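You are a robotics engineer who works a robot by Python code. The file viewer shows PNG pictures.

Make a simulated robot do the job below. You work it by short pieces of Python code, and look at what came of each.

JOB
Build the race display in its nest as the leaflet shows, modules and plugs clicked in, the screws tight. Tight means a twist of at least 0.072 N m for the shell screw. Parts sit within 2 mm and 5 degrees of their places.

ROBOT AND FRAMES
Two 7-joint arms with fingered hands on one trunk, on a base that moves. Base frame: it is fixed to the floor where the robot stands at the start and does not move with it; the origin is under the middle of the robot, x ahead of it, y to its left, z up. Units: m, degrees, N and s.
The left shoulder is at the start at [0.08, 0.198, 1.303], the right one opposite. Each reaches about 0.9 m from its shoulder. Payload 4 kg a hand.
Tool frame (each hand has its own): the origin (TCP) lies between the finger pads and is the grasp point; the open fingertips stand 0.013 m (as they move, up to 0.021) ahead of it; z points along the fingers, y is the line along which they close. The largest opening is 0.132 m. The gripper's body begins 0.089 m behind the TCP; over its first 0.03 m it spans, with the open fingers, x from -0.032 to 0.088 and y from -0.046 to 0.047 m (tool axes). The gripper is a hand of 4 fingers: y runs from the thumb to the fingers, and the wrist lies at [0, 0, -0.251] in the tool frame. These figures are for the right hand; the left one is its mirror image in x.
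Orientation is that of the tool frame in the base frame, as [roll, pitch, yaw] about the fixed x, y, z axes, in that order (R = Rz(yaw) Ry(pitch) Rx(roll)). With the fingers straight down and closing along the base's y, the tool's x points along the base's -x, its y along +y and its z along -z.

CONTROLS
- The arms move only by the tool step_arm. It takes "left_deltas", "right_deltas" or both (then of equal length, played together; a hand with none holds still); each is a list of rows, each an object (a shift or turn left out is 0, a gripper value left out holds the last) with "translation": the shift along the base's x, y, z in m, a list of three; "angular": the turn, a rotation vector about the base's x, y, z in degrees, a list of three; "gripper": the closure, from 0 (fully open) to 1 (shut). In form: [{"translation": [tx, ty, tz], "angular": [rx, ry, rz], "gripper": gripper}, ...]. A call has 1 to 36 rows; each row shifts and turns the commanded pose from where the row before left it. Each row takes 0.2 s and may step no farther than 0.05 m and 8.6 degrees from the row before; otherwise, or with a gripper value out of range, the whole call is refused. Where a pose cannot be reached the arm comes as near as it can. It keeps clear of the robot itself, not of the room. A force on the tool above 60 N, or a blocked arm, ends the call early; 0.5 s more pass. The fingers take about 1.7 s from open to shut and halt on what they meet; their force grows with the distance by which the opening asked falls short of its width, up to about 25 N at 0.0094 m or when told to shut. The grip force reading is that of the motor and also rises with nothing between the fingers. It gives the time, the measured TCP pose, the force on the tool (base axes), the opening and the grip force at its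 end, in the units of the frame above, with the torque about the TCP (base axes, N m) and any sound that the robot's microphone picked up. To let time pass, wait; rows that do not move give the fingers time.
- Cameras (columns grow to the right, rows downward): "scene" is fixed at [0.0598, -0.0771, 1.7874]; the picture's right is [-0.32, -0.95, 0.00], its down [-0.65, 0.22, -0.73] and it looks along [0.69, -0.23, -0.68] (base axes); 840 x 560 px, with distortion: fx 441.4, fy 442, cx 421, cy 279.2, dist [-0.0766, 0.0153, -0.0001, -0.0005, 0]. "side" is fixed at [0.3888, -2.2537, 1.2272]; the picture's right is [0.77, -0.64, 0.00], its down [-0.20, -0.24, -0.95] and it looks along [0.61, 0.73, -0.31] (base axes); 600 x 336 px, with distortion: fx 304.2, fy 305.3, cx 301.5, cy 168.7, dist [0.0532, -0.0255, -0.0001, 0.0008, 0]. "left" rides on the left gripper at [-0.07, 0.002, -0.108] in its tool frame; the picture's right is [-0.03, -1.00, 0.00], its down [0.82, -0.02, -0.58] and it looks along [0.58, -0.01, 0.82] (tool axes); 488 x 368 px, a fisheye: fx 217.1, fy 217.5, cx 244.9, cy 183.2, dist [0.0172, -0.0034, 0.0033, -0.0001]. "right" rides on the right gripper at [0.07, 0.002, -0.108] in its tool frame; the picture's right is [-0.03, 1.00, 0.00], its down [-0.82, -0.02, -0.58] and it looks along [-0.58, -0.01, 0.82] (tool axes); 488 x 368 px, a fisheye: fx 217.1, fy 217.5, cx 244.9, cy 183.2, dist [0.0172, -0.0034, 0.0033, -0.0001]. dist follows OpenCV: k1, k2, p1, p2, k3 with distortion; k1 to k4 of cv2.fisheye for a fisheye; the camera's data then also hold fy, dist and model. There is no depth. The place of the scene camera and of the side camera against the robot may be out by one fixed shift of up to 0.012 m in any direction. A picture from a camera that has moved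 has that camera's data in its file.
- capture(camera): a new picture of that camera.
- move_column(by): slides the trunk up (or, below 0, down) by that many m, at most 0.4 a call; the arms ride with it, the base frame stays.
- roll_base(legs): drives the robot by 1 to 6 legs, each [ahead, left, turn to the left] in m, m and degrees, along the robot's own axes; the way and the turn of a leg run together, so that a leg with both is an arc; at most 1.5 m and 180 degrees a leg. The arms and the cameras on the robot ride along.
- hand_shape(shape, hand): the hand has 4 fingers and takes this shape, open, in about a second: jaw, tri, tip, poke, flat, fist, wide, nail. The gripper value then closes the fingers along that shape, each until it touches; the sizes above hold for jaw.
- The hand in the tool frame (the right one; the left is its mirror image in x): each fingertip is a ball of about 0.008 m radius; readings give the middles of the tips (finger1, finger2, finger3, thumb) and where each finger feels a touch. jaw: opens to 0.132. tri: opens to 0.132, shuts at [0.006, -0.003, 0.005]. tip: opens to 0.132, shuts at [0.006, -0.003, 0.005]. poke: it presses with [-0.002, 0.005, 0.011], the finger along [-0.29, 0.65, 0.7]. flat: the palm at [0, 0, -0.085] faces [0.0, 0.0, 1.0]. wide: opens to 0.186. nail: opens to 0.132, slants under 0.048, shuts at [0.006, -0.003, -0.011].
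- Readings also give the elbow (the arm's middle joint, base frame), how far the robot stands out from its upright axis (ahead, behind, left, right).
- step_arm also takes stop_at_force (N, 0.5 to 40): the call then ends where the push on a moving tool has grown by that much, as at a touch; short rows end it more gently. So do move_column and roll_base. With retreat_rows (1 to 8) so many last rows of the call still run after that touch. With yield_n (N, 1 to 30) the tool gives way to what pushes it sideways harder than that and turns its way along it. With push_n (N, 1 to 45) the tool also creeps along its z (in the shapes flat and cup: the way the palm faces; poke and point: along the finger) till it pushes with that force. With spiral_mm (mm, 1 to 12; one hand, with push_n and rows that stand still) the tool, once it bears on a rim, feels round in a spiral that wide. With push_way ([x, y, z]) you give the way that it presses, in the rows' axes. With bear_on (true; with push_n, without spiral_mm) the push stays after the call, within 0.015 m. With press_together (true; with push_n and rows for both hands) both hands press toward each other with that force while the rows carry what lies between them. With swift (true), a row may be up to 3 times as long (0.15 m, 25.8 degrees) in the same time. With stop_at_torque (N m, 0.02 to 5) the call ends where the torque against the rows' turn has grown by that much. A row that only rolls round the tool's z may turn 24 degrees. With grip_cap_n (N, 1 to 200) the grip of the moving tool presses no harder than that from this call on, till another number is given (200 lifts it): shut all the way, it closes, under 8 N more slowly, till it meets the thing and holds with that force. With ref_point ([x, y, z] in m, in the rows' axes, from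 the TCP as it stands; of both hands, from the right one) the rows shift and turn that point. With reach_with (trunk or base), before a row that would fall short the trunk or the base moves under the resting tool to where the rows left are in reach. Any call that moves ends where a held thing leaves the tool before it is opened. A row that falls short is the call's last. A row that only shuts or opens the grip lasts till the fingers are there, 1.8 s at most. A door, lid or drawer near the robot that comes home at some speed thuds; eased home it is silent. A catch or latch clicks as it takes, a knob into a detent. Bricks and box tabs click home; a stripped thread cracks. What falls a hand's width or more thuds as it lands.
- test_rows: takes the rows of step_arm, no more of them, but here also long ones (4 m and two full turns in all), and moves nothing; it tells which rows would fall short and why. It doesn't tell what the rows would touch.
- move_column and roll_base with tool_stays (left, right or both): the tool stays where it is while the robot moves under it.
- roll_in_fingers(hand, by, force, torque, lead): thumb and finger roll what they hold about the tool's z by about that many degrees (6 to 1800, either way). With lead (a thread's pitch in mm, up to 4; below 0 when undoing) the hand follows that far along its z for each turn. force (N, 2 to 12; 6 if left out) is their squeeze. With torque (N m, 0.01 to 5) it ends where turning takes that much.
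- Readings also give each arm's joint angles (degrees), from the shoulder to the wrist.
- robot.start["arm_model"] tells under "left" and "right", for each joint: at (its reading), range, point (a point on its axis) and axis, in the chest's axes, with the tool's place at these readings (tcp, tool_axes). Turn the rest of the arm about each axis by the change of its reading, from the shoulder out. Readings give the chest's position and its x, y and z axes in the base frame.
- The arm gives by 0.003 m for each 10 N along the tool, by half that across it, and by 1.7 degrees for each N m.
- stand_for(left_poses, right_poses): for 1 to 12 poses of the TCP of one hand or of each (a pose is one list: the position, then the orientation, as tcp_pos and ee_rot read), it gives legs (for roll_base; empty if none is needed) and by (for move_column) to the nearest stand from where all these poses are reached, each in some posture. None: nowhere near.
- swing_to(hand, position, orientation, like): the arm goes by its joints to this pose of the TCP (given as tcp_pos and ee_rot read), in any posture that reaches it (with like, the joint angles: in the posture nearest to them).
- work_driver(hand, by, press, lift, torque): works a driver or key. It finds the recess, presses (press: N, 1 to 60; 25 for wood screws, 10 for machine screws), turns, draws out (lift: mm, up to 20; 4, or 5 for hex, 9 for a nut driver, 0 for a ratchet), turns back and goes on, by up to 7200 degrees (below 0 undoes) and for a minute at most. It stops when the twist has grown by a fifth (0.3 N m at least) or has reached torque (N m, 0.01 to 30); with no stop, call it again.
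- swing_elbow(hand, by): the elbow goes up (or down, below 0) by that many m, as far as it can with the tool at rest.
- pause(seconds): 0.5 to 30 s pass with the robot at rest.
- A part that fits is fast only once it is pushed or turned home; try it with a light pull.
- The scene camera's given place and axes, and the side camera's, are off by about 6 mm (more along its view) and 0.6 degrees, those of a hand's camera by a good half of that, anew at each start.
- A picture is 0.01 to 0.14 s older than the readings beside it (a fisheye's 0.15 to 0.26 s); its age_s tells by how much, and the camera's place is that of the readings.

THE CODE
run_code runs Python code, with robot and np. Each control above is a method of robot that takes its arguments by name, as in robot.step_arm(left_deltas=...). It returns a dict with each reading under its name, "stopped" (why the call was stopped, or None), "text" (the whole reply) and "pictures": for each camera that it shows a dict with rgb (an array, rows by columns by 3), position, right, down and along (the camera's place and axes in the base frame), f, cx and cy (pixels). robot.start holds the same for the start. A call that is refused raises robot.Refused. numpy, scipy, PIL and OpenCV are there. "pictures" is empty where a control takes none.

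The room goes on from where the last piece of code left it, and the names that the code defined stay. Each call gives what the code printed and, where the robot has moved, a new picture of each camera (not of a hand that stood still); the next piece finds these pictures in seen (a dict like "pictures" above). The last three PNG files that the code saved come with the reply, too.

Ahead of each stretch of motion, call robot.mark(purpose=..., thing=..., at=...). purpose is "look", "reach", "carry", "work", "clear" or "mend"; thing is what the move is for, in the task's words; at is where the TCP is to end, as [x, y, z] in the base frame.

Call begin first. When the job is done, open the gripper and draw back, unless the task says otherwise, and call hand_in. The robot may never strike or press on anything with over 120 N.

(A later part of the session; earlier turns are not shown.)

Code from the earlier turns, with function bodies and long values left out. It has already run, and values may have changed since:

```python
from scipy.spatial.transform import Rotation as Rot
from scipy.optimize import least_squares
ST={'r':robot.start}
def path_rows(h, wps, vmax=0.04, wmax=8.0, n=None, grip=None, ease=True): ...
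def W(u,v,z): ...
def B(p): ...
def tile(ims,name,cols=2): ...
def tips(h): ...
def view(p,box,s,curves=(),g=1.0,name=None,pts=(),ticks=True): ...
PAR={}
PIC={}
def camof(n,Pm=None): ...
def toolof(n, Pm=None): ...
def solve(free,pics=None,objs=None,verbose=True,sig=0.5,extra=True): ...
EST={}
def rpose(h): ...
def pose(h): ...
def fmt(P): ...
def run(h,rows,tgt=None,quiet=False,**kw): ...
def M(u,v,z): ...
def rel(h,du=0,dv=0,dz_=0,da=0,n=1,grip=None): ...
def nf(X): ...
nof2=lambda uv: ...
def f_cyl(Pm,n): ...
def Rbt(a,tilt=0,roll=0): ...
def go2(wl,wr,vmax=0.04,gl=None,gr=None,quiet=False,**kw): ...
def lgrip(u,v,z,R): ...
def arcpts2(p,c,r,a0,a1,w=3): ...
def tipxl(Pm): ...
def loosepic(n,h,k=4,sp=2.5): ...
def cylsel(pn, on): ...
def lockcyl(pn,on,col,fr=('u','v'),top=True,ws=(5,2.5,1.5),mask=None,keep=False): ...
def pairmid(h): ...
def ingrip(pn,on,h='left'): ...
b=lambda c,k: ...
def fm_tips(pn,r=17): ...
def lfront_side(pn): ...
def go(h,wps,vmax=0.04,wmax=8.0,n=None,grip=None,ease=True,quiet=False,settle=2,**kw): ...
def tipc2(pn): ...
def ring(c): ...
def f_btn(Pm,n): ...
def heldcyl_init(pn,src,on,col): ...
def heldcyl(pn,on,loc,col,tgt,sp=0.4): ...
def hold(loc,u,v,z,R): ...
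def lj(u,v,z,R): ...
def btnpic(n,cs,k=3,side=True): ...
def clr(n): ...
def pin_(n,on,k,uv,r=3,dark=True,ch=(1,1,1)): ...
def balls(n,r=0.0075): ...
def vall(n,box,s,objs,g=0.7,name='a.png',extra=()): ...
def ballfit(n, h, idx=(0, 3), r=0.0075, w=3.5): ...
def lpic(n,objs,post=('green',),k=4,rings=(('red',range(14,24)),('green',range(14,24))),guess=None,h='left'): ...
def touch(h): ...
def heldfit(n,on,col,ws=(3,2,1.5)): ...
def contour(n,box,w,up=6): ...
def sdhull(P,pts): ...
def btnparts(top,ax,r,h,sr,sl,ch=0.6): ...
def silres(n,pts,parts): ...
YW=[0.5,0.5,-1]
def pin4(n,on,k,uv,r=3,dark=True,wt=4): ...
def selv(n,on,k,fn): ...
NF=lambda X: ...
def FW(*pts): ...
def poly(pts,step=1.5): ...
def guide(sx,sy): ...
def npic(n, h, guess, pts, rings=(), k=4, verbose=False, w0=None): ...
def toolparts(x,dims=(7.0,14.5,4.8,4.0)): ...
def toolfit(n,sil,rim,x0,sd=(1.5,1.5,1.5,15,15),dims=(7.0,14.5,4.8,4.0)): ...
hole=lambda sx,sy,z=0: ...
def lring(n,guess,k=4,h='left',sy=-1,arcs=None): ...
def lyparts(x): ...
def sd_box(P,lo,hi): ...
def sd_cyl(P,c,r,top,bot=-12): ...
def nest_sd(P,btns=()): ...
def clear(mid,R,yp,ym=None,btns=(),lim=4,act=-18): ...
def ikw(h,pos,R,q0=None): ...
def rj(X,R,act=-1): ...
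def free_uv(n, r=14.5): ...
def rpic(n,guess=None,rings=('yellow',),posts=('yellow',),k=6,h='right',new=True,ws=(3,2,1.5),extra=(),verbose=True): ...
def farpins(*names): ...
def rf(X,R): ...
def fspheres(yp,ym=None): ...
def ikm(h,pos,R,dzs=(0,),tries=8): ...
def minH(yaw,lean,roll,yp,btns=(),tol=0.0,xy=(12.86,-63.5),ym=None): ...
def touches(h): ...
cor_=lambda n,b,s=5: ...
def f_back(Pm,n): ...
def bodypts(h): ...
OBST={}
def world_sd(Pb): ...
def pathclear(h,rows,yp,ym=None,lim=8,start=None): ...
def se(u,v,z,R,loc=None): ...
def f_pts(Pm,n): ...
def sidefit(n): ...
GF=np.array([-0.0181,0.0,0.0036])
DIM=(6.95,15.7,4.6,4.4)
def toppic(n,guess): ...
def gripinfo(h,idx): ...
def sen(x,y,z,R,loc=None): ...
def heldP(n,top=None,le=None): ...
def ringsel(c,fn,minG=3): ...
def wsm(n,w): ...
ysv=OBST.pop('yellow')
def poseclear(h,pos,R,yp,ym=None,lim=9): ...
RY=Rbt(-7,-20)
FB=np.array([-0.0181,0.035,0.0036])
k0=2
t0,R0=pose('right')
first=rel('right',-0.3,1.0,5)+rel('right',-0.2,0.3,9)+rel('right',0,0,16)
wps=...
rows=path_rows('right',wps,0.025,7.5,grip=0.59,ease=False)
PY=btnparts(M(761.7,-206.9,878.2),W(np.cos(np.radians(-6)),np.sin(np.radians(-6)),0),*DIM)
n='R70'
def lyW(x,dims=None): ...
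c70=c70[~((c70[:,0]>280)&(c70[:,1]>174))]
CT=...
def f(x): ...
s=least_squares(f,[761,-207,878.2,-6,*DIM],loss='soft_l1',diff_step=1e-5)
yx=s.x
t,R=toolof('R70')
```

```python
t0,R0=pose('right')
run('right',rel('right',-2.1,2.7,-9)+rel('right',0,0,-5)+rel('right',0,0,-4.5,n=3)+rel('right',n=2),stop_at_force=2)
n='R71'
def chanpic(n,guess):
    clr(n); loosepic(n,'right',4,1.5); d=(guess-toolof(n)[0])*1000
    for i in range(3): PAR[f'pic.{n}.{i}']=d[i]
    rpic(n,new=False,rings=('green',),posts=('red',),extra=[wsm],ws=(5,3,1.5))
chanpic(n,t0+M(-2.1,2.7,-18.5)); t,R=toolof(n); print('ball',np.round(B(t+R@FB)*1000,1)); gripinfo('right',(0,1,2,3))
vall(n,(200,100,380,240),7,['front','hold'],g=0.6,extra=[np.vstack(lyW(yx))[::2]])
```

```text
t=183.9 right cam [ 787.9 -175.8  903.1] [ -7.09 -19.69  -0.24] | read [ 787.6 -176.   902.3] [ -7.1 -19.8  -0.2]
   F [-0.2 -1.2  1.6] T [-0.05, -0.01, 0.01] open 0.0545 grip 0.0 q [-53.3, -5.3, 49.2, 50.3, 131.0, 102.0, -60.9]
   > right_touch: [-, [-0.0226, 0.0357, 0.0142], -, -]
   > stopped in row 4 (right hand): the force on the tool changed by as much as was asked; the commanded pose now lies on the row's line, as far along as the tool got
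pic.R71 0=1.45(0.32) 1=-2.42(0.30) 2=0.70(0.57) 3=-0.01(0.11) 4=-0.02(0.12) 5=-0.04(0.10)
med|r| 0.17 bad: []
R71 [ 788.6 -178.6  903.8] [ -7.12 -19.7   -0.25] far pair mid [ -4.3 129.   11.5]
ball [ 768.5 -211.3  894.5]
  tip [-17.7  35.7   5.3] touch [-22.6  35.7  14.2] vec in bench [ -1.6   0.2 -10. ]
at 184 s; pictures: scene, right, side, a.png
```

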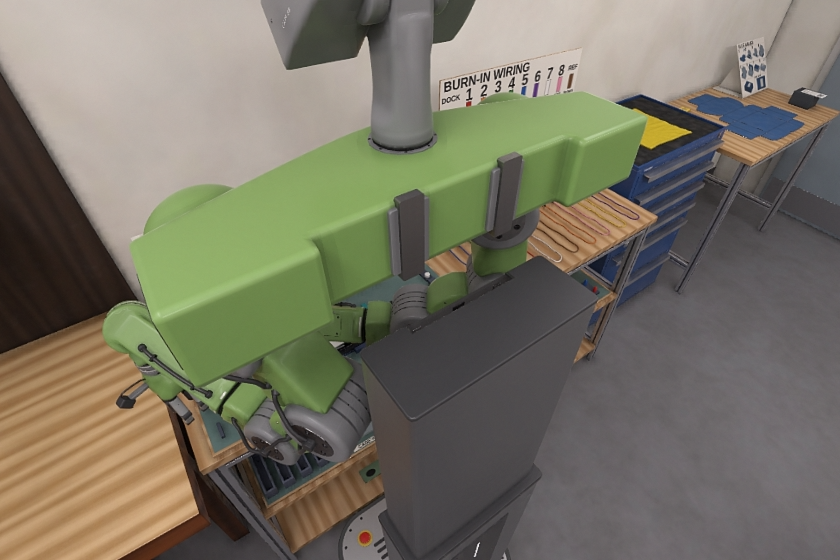

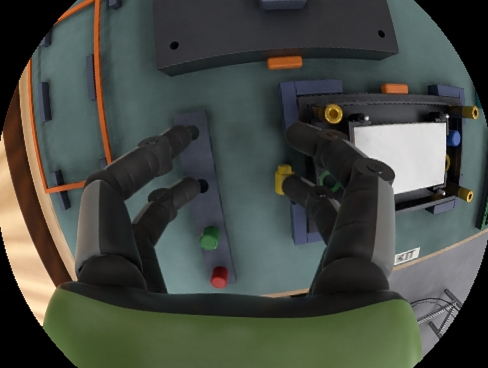

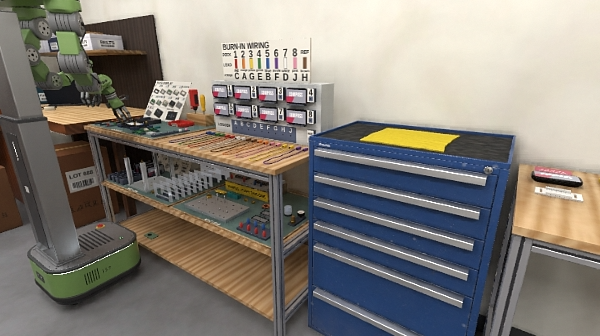

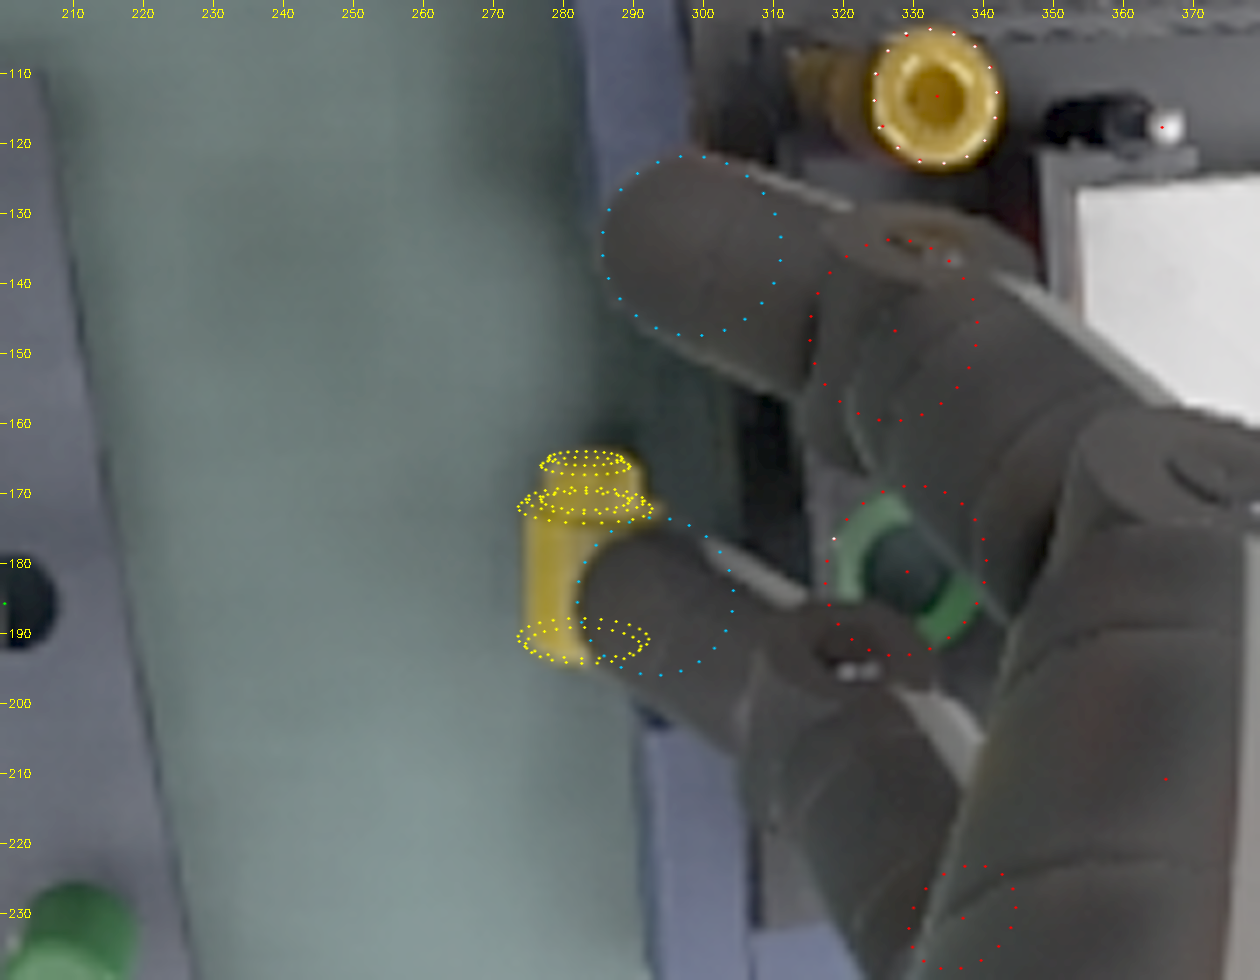

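```python
t0,R0=pose('right'); rows=[]
for dzz in (0.2,0.2,0.1,-0.2,-0.6,-0.9,-1.1): rows+=rel('right',0.115*2.9,0.993*2.9,dzz)
robot.mark(purpose='mend',thing='yellow button',at=(t0+M(2.3,20,-2.3)).tolist())
run('right',rows+rel('right',n=3))
n='R72'; chanpic(n,t0+M(2.3,20.2,-2.3)); t,R=toolof(n); print('ball',np.round(B(t+R@FB)*1000,1)); gripinfo('right',(0,1,2,3))
vall(n,(200,100,380,240),7,['front','hold'],g=0.6,extra=[np.vstack(lyW(yx))[::2]])
```

```text
t=186.0 right cam [ 789.  -156.4  901.3] [ -7.09 -19.77  -0.05] | read [ 789.8 -155.5  898.8] [ -7.1 -19.8  -0.1]
   F [-0.4  0.3 -0.2] T [0.02, -0.01, -0.02] open 0.0541 grip 0.0 q [-54.7, -0.5, 46.3, 47.1, 131.4, 100.7, -58.6]
   > left_mean force: [0.08, -0.05, 0.14]
   > right_mean force: [-0.12, -0.13, 0.19]
pic.R72 0=1.40(0.34) 1=-1.25(0.37) 2=-0.08(0.60) 3=0.03(0.11) 4=-0.01(0.12) 5=-0.06(0.10)
med|r| 0.22 bad: []
R72 [ 790.  -157.9  901.2] [ -7.16 -19.78  -0.02] far pair mid [ -3.  149.7   8.8]
ball [ 770.  -190.7  891.7]
at 186 s; pictures: scene, right, side, a.png
```

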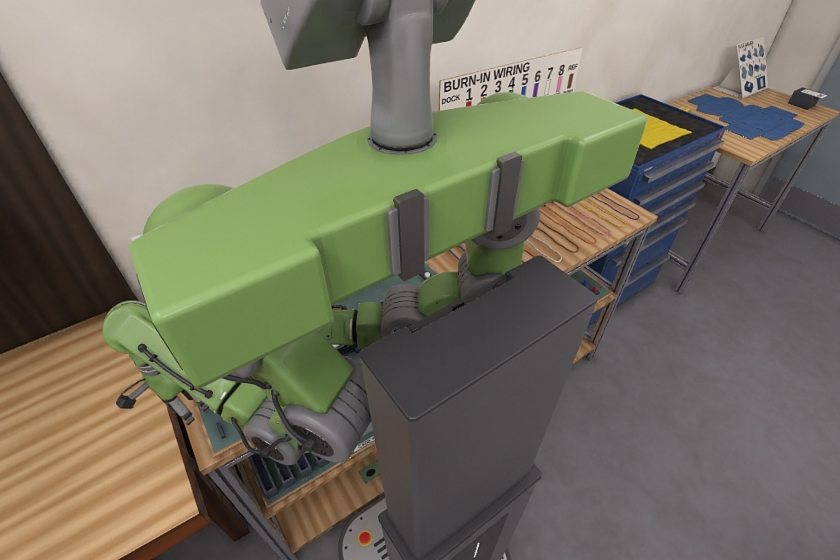

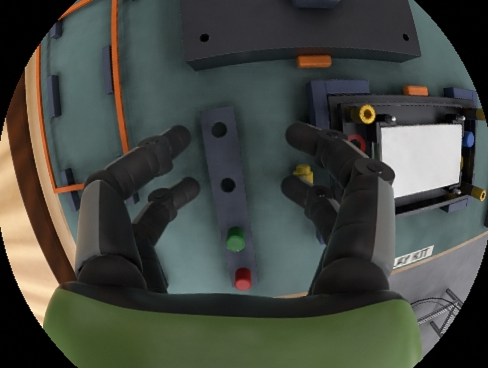

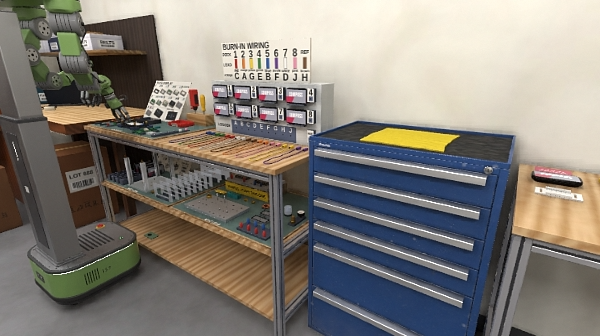

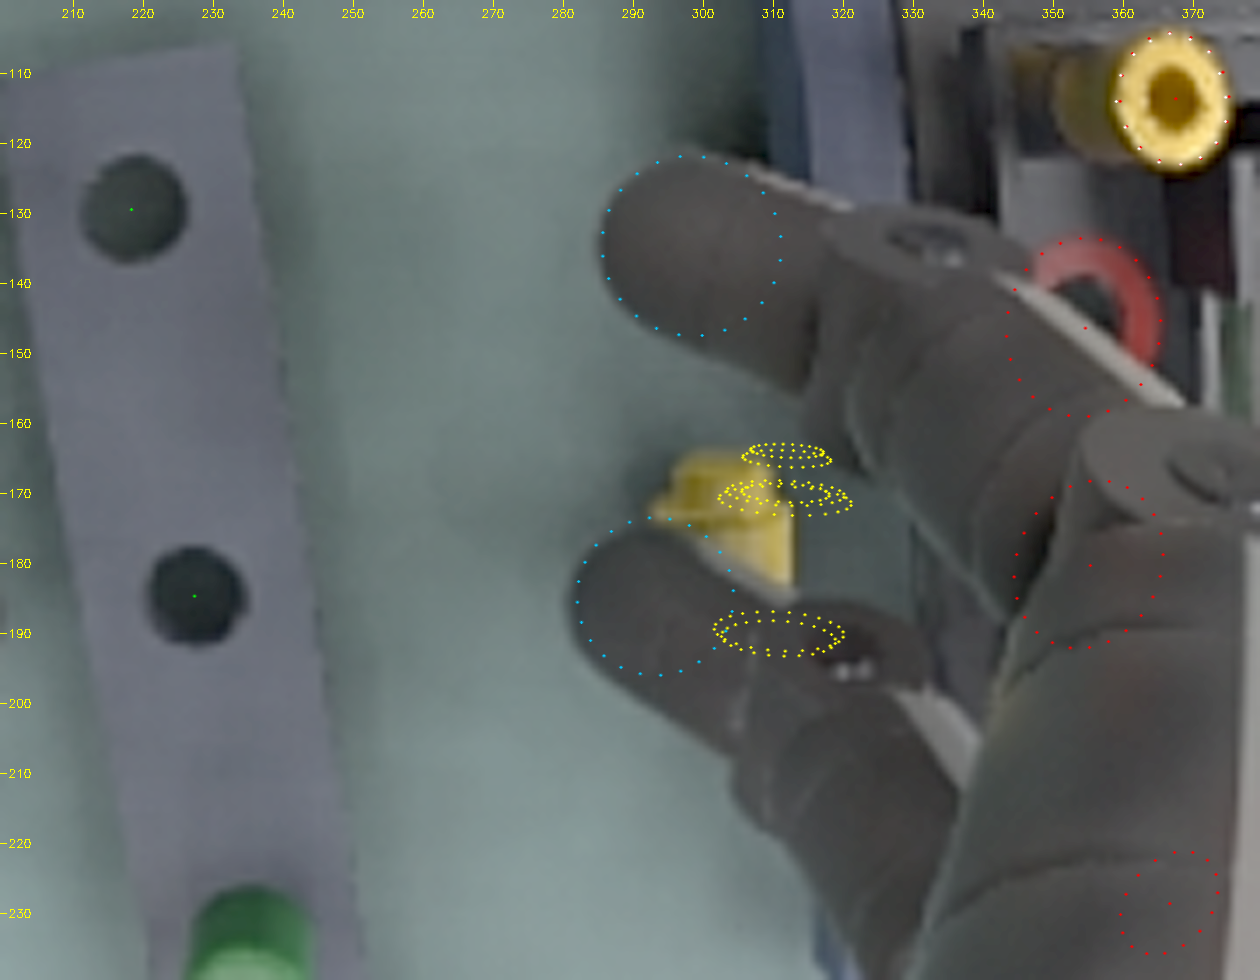

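```python
OBST['yellow']=lambda P:sd_cyl(P,(768,-201),7,885,870)
t0,R0=pose('right'); tg=rf(M(768.2,-200.8,900),RY)
print(poseclear('right',*tg,9),poseclear('right',*rf(M(768.2,-200.8,890),RY),9))
d=B(tg[0]-t0)*1000; print(d)
rows=rel('right',0,0,7,grip=0.98)+rel('right',d[0]*0.4,d[1]*0.4,4,n=3,grip=0.98)+rel('right',d[0]*0.6,d[1]*0.6,d[2]-11,n=3,grip=0.98)+rel('right',n=3)
run('right',rows,tg,grip_cap_n=200)
n='R73'; chanpic(n,tg[0]); t,R=toolof(n); print('pair',np.round(B(t+R@GF)*1000,1),tips('right')*1000)
yy=np.r_[760.8,-199.9,878.05,-6.6]
vall(n,(190,130,310,230),11,['front','hold'],g=0.6,extra=[np.vstack(lyW(yy))[::2]])
```

```text
{'post': 4.2, 'lip': 5.0, 'yellow': 5.8} {'post': -0.5, 'lip': -2.9, 'floor': 6.2, 'block': 5.7, 'yellow': -3.9}
[ -6.1533 -44.8273   8.3716]
t=188.5 right cam [ 783.5 -200.7  908.7] [ -7.17 -19.79  -0.13] | read [ 783.8 -198.7  907.7] [ -7.1 -19.8  -0.1] | aim [ 783.9 -202.7  909.6] [ -7. -20.  -0.]
   F [1.  0.6 1. ] T [0.01, 0.0, -0.02] open 0.0023 grip 0.1 q [-51.8, -11.3, 52.4, 54.9, 130.6, 103.5, -63.5]
   > left_mean force: [-0.39, 0.12, 0.28]
   > right_mean force: [0.14, -0.14, 0.33]
pic.R73 0=1.00(0.31) 1=-1.45(0.28) 2=0.06(0.47) 3=-0.03(0.11) 4=-0.02(0.11) 5=-0.03(0.10)
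med|r| 0.12 bad: []
R73 [ 784.1 -202.4  908.7] [ -7.19 -19.8   -0.16] far pair mid [ -8.5 105.1  16.4]
pair [ 768.4 -200.5  899.2] [[ 17.2   9.7   5.2]
 [-17.8   8.2   5.3]
 [-18.   -8.4   5.9]
 [ 18.3  -8.8   5.2]]
at 188 s; pictures: scene, right, side, a.png
```

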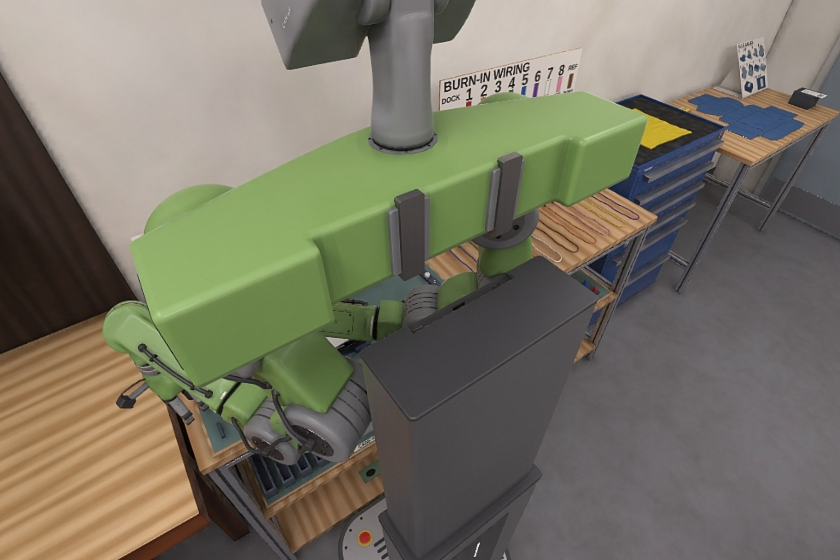

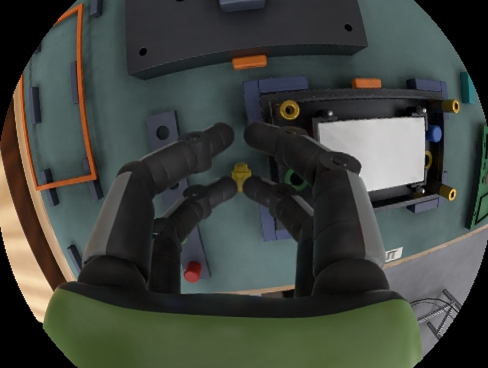

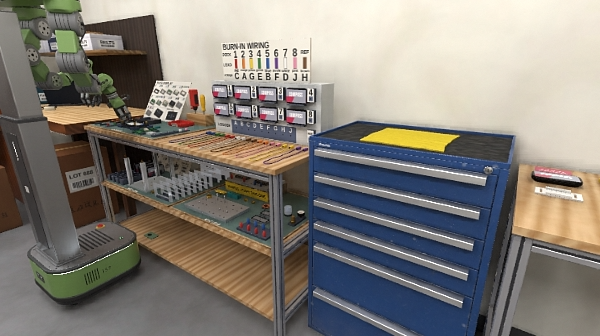

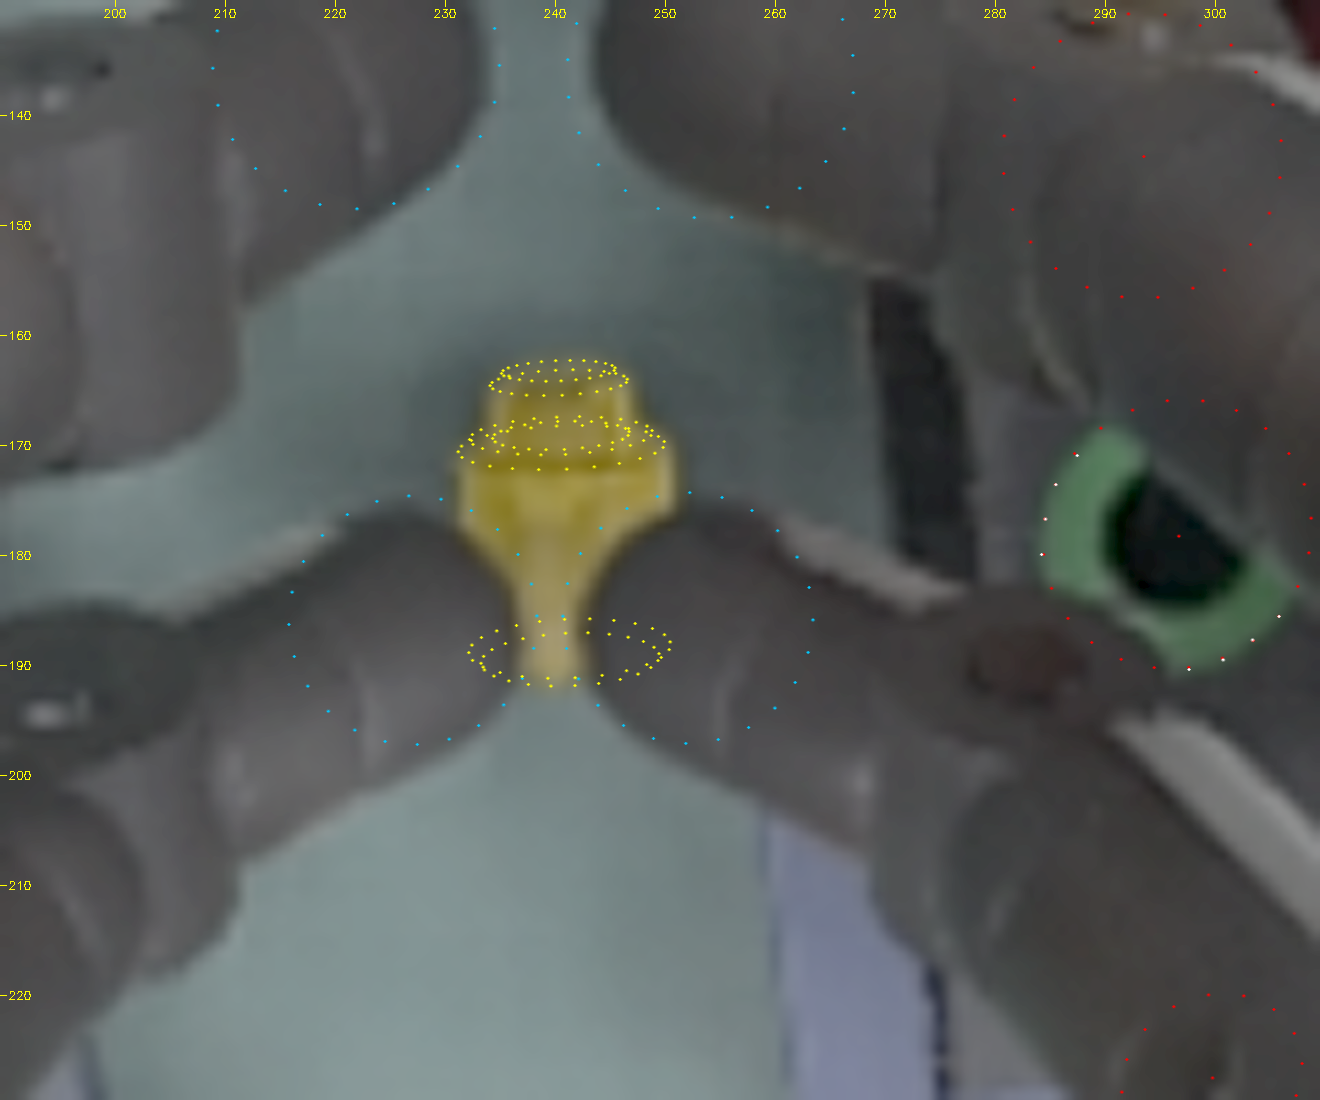

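```python
t0,R0=pose('right')
run('right',rel('right',0.3,0.6,-4)+rel('right',0,0.6,-6,n=4)+rel('right',n=2),stop_at_force=2)
n='R74'; chanpic(n,t0+M(0.3,1,-7)); t,R=toolof(n); print('pair',np.round(B(t+R@GF)*1000,1)); gripinfo('right',(0,1,2,3))
```

```text
t=190.0 right cam [ 783.8 -199.2  898.3] [ -7.07 -19.83  -0.19] | read [ 782.9 -199.6  897.2] [ -7.1 -19.8  -0.2]
   F [ 0.3 -0.6  1.4] T [-0.02, 0.0, 0.0] open 0.0037 grip 0.1 q [-52.0, -10.5, 50.8, 54.3, 131.4, 101.8, -62.2]
   > left_mean force: [-0.06, 0.14, -0.02]
   > right_mean force: [0.54, -0.84, 1.31]
   > right_touch: [-, [-0.0211, 0.0061, 0.0125], -, -]
pic.R74 0=0.40(0.29) 1=-2.28(0.26) 2=0.86(0.46) 3=-0.05(0.11) 4=-0.00(0.11) 5=-0.07(0.10)
med|r| 0.18 bad: []
R74 [ 783.6 -201.6  899.1] [ -7.12 -19.82  -0.24] far pair mid [ -9.1 106.    6.8]
pair [ 767.9 -199.6  889.6]
  tip [-18.    9.7   4.8] touch [-21.1   6.1  12.5] vec in bench [ 0.1  3.6 -8.3]
at 190 s; pictures: scene, right, side
```

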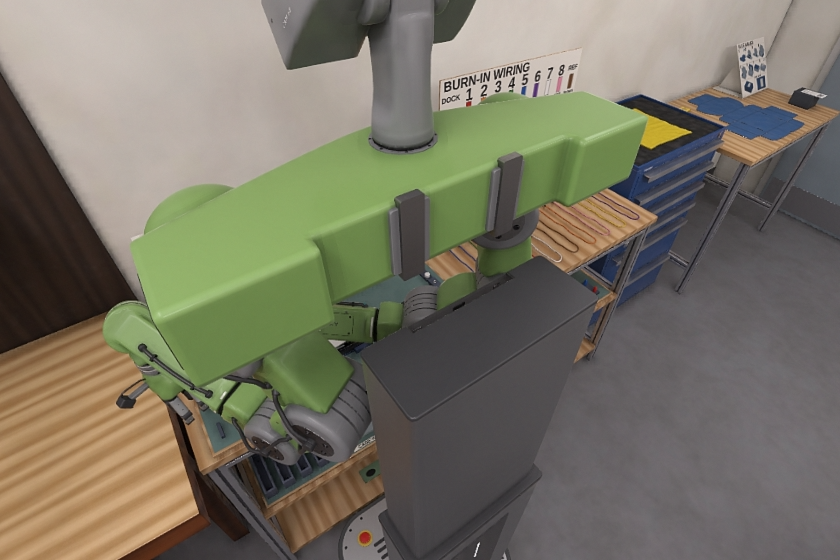

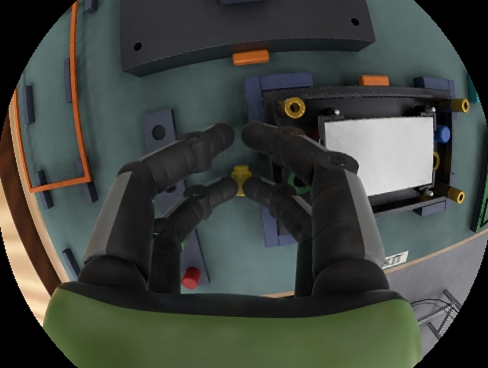

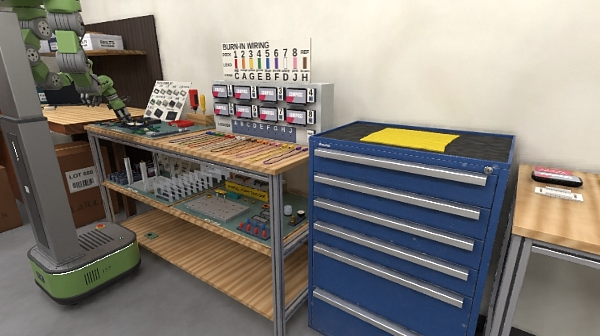

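```python
RY2=Rbt(-17,-20); t0,R0=pose('right')
w1=rf(M(768.2,-198.6,888.3),RY); tg=rf(M(777,-184.5,888.3),RY2)
go('right',[w1,tg],vmax=0.0032,wmax=3)
n='R75'; chanpic(n,tg[0]); t,R=toolof(n); print('pair',np.round(B(t+R@GF)*1000,1)); gripinfo('right',(0,1,2,3))
yy=np.r_[769.6,-182.3,878.05,-17]
vall(n,(190,130,310,230),11,['front','hold'],g=0.6,extra=[np.vstack(lyW(yy))[::2]])
```

```text
t=191.7 right cam [ 791.4 -187.4  897.9] [-17.14 -19.73  -0.19] | read [ 791.3 -186.8  897.6] [-17.2 -19.8  -0.2] | aim [ 792.1 -189.1  897.9] [-17. -20.  -0.]
   F [ 0.5 -1.1  1.6] T [0.01, 0.05, 0.0] open 0.0036 grip 0.1 q [-53.0, -2.8, 47.1, 48.8, 128.4, 104.6, -52.5]
   > left_mean force: [-0.16, 0.11, -0.29]
   > right_mean force: [-0.52, -0.31, 2.28]
   > right_touch: [-, [-0.0196, 0.0055, 0.0097], [-0.0205, -0.0044, 0.0094], -]
pic.R75 0=1.39(0.29) 1=-0.42(0.25) 2=0.22(0.49) 3=-0.03(0.11) 4=-0.05(0.12) 5=0.07(0.10)
med|r| 0.14 bad: []
R75 [ 792.7 -188.3  898.1] [-17.06 -19.77  -0.22] far pair mid [  0.5 121.9   5.8]
pair [ 777.6 -183.6  888.6]
  tip [-18.    9.7   4.8] touch [-19.6   5.5   9.7] vec in bench [ 1.4  4.  -5.2]
  tip [-17.4  -9.4   4.5] touch [-20.5  -4.4   9.4] vec in bench [-2.7 -4.4 -5.6]
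at 192 s; pictures: scene, right, side, a.png
```

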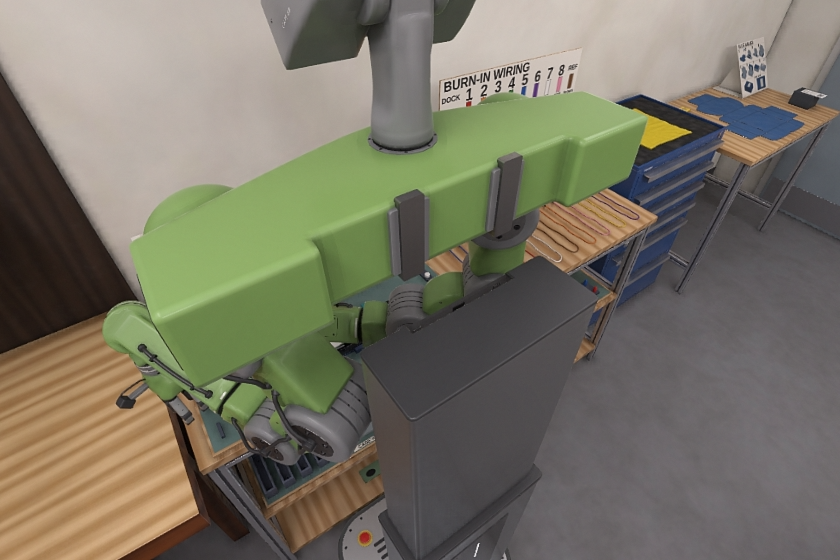

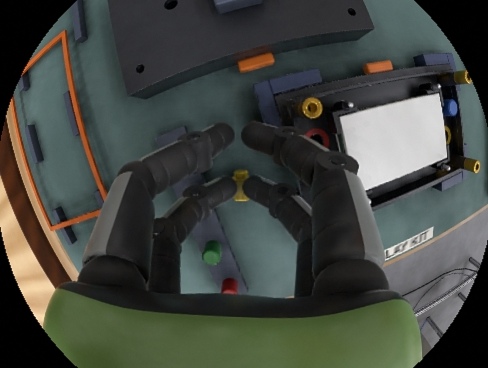

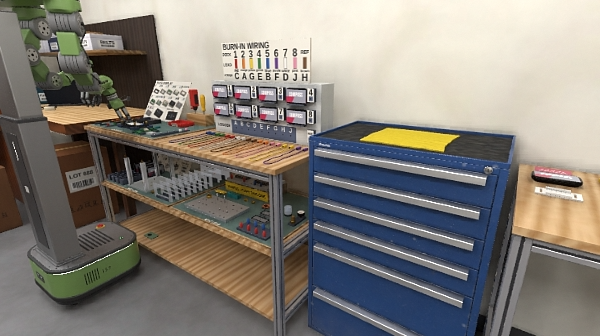

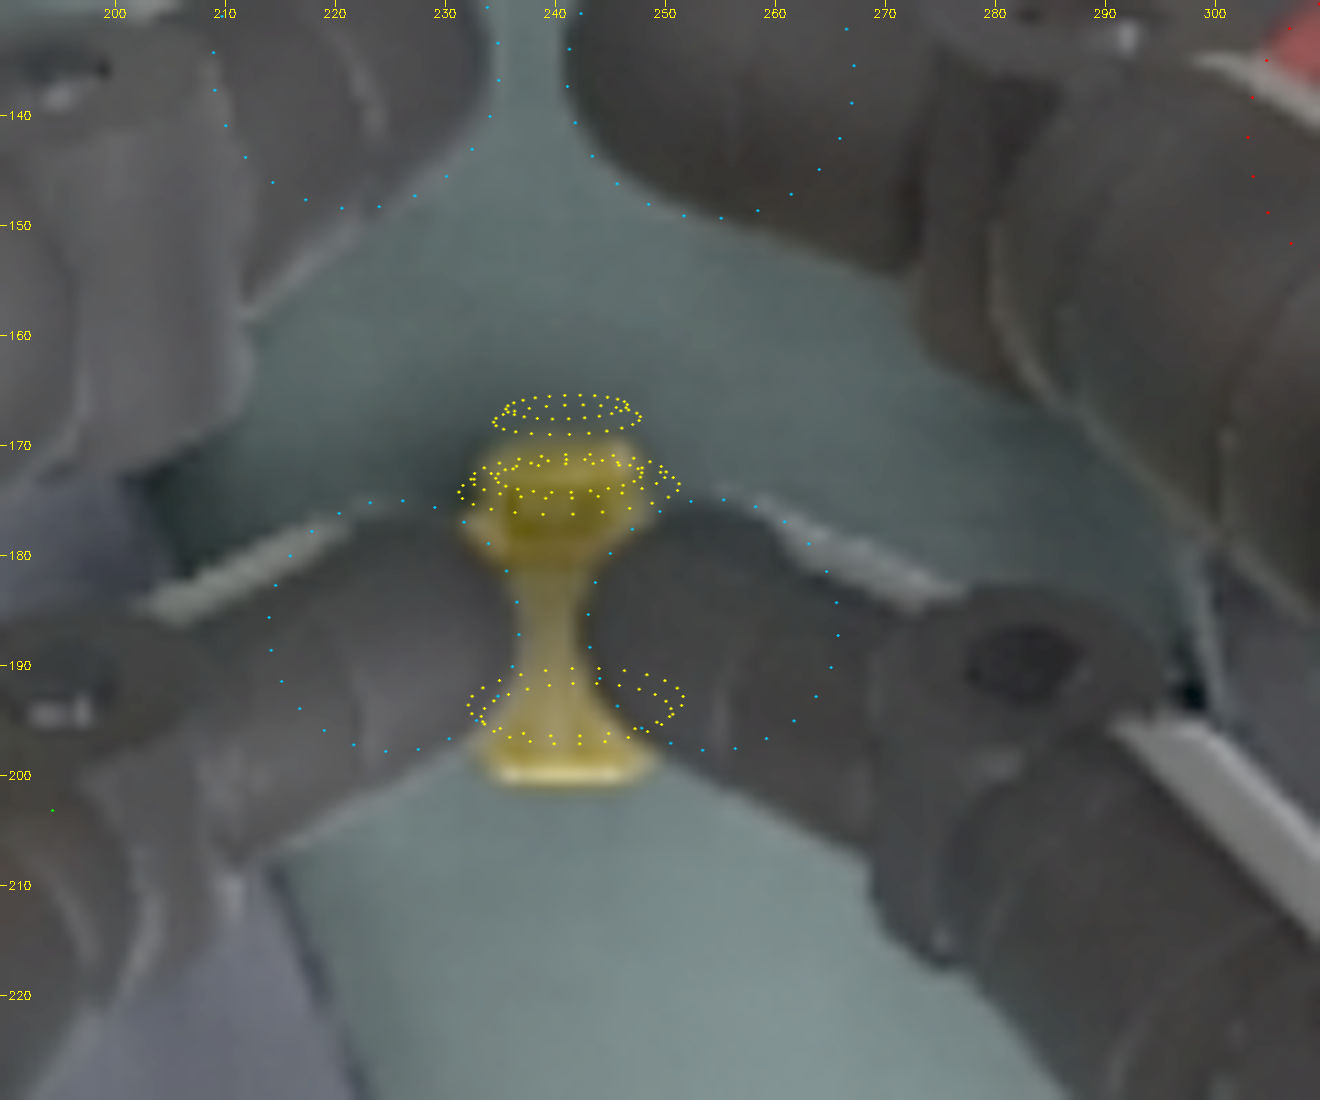

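```python
OBST.pop('yellow')
for lean in (-36,-40,-44):
    R_=Rbt(-17,lean); print(lean,poseclear('right',*rf(M(775.1,-183.6,882.3),R_),18),poseclear('right',*rf(M(775.1,-183.6,882.3),R_),12.5,6.5)); ikm('right',*rf(M(775.1,-183.6,882.3),R_))
RY3=Rbt(-17,-41); tg=rf(M(775.1,-183.6,889),RY3)
rows=rel('right',0,0,1.0,grip=0.85)+path_rows('right',[(tg[0]-M(0,0,1),RY3)],0.004,5,grip=0.85)+rel('right',n=2)
run('right',rows,tg)
n='R76'; chanpic(n,tg[0]); t,R=toolof(n); print('pair',np.round(B(t+R@GF)*1000,1)); gripinfo('right',(0,1,2,3))
c76=contour(n,(226,160,254,208),YW)
s=least_squares(lambda x:silres(n,c76,lyW([x[0],x[1],878.05,x[2]])),[766.5,-181,-17],diff_step=1e-5); yy=np.r_[s.x[:2],878.05,s.x[2]]; print(yy,np.std(s.fun))
vall(n,(190,140,310,230),11,['front','hold'],g=0.6,extra=[np.vstack(lyW(yy))[::2]])
```

```text
-36 {'post': 1.4, 'lip': 1.4, 'floor': 7.2, 'block': 0.7, 'holder': 0.6} {'post': 2.9, 'lip': 4.5, 'block': 0.7, 'holder': 3.1}
   dz 0 [-61, -5, 44, 51, 114, 99, -39] err 0.0 margin 45.9 j 1
-40 {'post': 2.2, 'lip': 1.4, 'floor': 6.9, 'block': -0.1, 'holder': 0.5} {'post': 3.6, 'lip': 4.5, 'floor': 8.9, 'block': -0.1, 'holder': 2.9}
   dz 0 [-63, -5, 42, 50, 110, 98, -36] err 0.0 margin 43.9 j 1
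-44 {'post': 3.4, 'lip': 1.5, 'floor': 6.5, 'block': -0.9, 'holder': 0.4} {'post': 4.7, 'lip': 4.5, 'floor': 8.7, 'block': -0.9, 'holder': 2.6}
   dz 0 [-65, -5, 41, 50, 106, 98, -33] err 0.0 margin 42.0 j 1
t=193.8 right cam [ 785.9 -184.5  903.2] [-16.83 -41.51   0.15] | read [ 785.6 -184.4  902.6] [-16.9 -41.5   0.2] | aim [ 785.9 -186.9  903.6] [-17. -41.  -0.]
   F [-0.2 -0.2 -0.5] T [0.04, 0.0, 0.0] open 0.0204 grip 0.1 q [-64.2, -5.8, 43.1, 50.7, 108.2, 99.2, -35.6]
   > left_mean force: [0.01, -0.11, 0.55]
   > right_mean force: [0.21, 0.08, 0.02]
pic.R76 0=1.29(0.37) 1=-2.92(0.31) 2=0.32(0.46) 3=-0.01(0.11) 4=-0.02(0.12) 5=-0.07(0.10)
med|r| 0.15 bad: []
R76 [ 786.4 -187.7  903.6] [-16.89 -41.54   0.13] far pair mid [ -1.  121.    6.3]
pair [ 775.7 -184.4  888.9]
[ 765.7598 -184.6465  878.05    -22.9692] 1.0775242227426525
at 194 s; pictures: scene, right, side, a.png
```

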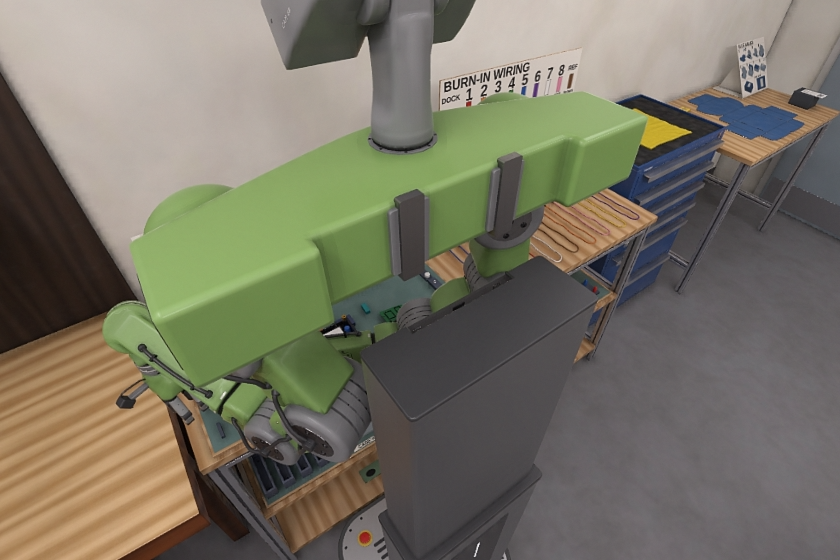

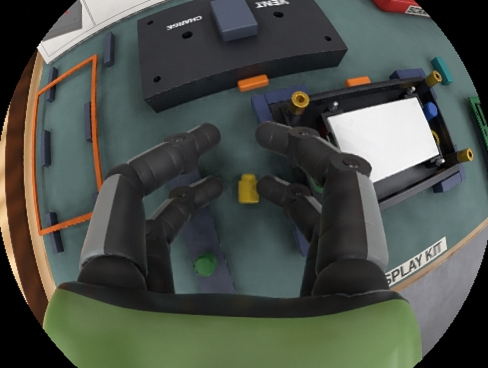

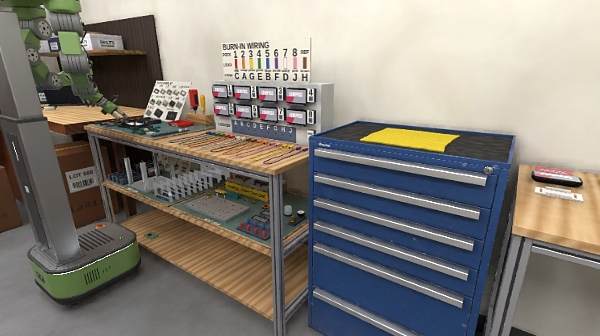

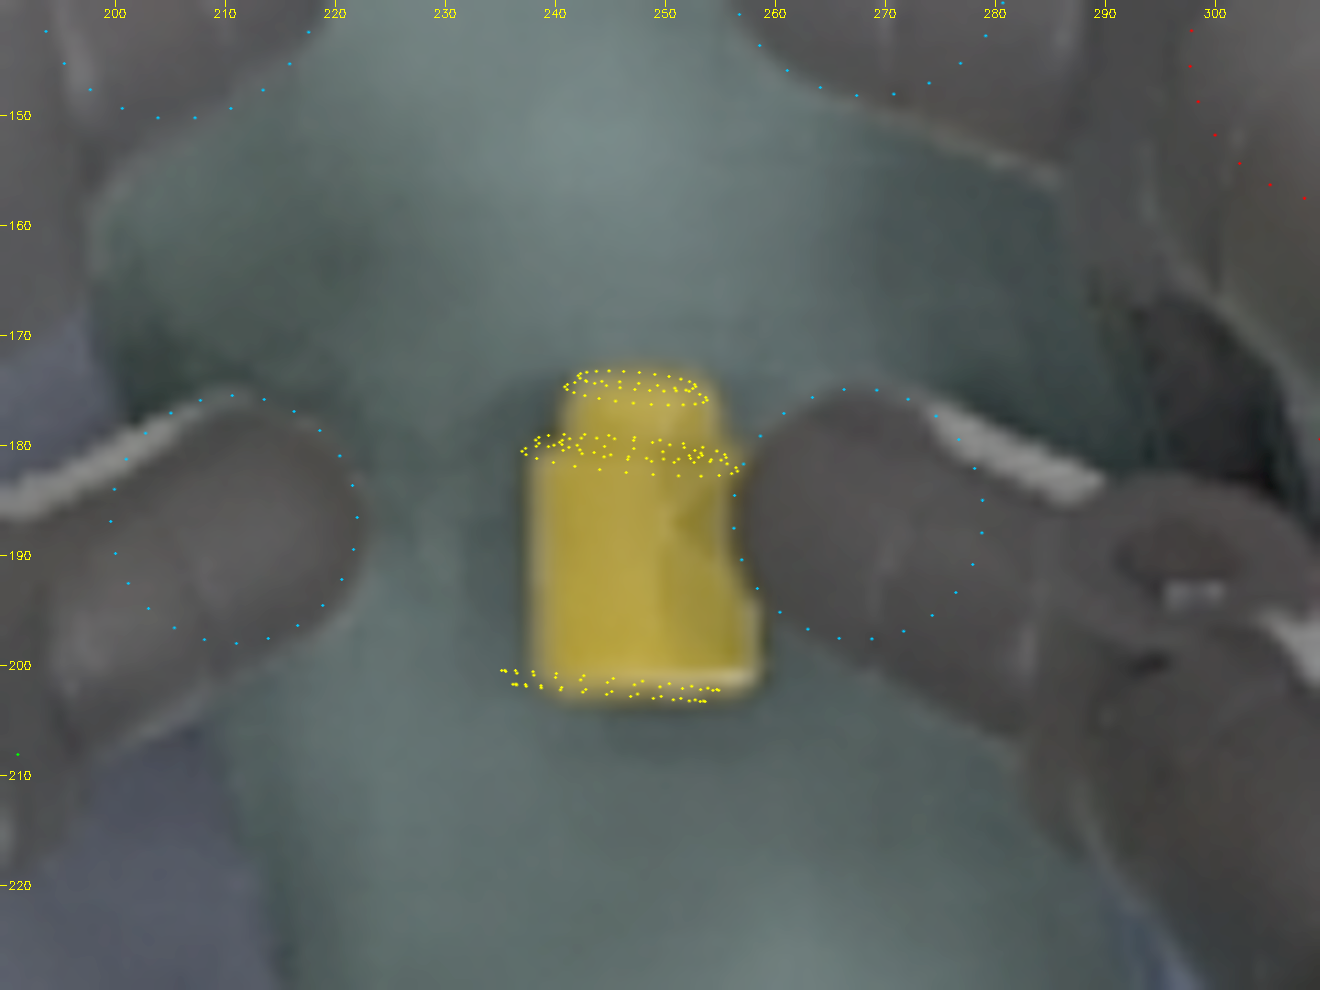

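```python
import inspect
print(OBST)
from PIL import Image
Image.fromarray(PIC['R76']['rgb']).resize((976,736),Image.BICUBIC).save('a.png')
```

```text
{'back': <function <lambda> at 0x7f1cb42d4540>, 'holder': <function <lambda> at 0x7f1cb42d42c0>, 'green': <function <lambda> at 0x7f1cb42d4400>, 'red': <function <lambda> at 0x7f1cb42d47c0>, 'tray': <function <lambda> at 0x7f1cb42d4680>, 'blue': <function <lambda> at 0x7f1cb429f7e0>}
at 194 s; pictures: a.png
```

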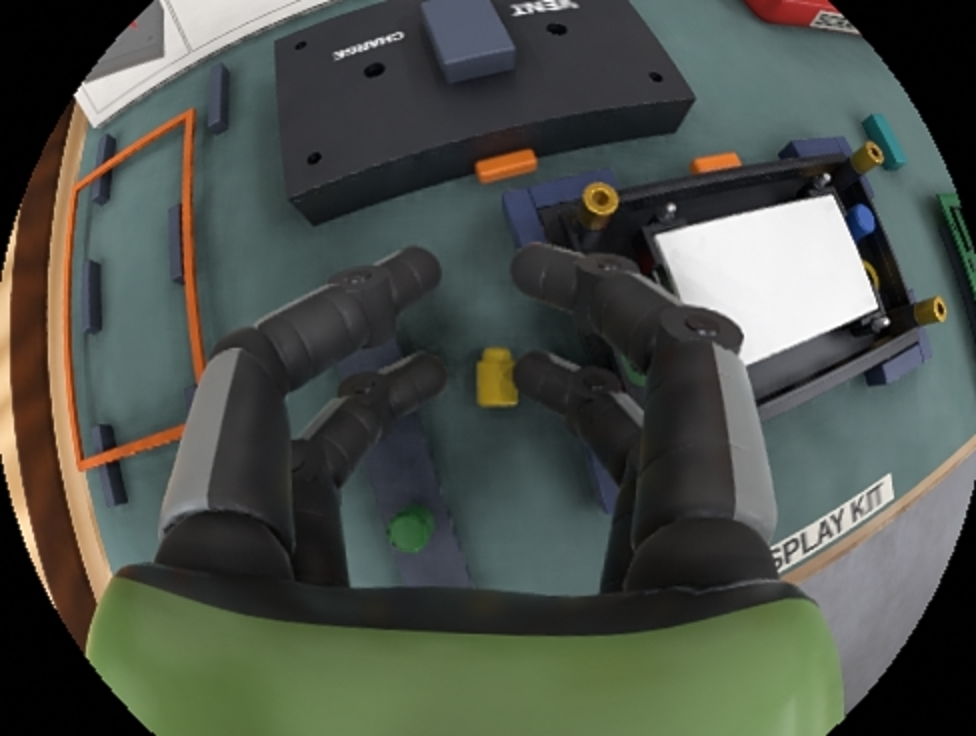

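```python
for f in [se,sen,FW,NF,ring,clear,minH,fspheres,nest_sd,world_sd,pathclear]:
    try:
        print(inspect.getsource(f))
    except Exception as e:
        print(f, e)
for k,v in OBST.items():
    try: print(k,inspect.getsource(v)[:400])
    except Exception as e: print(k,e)
print(fmt(pose('right')), fmt(rpose('right')), tips('right'), ST['r']['right_opening'])
```

```text
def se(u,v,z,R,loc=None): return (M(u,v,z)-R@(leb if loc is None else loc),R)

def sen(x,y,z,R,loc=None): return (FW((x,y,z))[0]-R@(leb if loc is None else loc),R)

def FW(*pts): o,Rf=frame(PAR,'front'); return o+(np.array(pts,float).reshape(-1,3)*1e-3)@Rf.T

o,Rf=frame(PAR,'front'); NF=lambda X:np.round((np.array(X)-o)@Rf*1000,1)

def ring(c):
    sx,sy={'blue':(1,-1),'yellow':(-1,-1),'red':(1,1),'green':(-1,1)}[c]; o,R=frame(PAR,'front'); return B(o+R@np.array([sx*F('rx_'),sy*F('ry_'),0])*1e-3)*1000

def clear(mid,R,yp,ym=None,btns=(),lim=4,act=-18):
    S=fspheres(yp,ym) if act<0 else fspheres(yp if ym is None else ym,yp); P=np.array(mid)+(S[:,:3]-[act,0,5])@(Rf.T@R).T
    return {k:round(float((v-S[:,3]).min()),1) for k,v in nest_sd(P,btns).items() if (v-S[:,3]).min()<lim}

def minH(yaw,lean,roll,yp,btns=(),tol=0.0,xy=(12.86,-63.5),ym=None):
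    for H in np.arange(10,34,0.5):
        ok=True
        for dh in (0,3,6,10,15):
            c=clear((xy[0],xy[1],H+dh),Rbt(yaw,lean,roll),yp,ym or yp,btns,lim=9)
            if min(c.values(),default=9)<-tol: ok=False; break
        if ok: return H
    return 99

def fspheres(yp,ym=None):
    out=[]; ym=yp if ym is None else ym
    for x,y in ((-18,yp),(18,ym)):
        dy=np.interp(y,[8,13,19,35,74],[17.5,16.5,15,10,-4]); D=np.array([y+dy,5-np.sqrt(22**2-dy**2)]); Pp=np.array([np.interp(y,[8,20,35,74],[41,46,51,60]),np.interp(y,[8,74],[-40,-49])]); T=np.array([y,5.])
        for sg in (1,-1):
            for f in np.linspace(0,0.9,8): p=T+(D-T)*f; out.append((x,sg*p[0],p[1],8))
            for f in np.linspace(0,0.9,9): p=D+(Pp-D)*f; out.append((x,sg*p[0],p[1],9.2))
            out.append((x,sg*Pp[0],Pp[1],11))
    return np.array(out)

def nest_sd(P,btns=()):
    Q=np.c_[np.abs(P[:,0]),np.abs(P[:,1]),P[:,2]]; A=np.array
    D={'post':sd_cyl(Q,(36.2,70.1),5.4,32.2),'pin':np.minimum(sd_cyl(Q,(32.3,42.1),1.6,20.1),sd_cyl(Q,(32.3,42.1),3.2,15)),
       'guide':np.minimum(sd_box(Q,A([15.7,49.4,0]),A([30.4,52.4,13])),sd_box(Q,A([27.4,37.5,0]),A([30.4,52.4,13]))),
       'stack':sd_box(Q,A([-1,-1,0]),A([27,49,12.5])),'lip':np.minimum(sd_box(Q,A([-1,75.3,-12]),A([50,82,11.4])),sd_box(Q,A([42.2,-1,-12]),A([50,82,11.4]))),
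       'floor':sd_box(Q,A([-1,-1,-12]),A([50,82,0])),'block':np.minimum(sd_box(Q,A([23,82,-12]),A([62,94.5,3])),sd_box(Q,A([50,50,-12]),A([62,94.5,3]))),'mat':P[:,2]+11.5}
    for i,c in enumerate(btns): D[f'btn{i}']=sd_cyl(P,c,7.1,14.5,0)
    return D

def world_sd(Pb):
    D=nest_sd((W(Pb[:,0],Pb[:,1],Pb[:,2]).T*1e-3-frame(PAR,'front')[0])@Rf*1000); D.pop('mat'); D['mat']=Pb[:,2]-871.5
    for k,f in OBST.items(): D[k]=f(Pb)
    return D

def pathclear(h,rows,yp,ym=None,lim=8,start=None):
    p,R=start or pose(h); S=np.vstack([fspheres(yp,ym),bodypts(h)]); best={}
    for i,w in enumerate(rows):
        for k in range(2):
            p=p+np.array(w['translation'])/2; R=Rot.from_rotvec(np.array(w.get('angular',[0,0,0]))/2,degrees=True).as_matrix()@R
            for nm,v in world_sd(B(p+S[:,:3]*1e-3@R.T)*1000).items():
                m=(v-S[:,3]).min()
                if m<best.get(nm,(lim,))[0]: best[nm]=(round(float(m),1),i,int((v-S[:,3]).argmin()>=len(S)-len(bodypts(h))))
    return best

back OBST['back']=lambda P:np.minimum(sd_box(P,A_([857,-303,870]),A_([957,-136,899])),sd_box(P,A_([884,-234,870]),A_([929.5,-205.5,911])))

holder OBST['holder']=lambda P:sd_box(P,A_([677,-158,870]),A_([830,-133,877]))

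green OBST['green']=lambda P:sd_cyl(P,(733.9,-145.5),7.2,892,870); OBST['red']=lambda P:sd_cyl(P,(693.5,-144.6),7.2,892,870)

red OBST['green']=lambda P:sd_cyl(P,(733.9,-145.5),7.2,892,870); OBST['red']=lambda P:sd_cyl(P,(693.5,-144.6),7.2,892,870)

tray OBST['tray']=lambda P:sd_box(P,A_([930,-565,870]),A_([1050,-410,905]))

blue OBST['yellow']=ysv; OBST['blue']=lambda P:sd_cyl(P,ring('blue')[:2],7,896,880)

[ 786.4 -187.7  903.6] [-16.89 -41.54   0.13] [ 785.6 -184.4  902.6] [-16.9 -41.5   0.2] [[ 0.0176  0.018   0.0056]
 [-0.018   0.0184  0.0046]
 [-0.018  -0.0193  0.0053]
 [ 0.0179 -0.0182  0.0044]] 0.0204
at 194 s; pictures: none, as the robot has not moved
```

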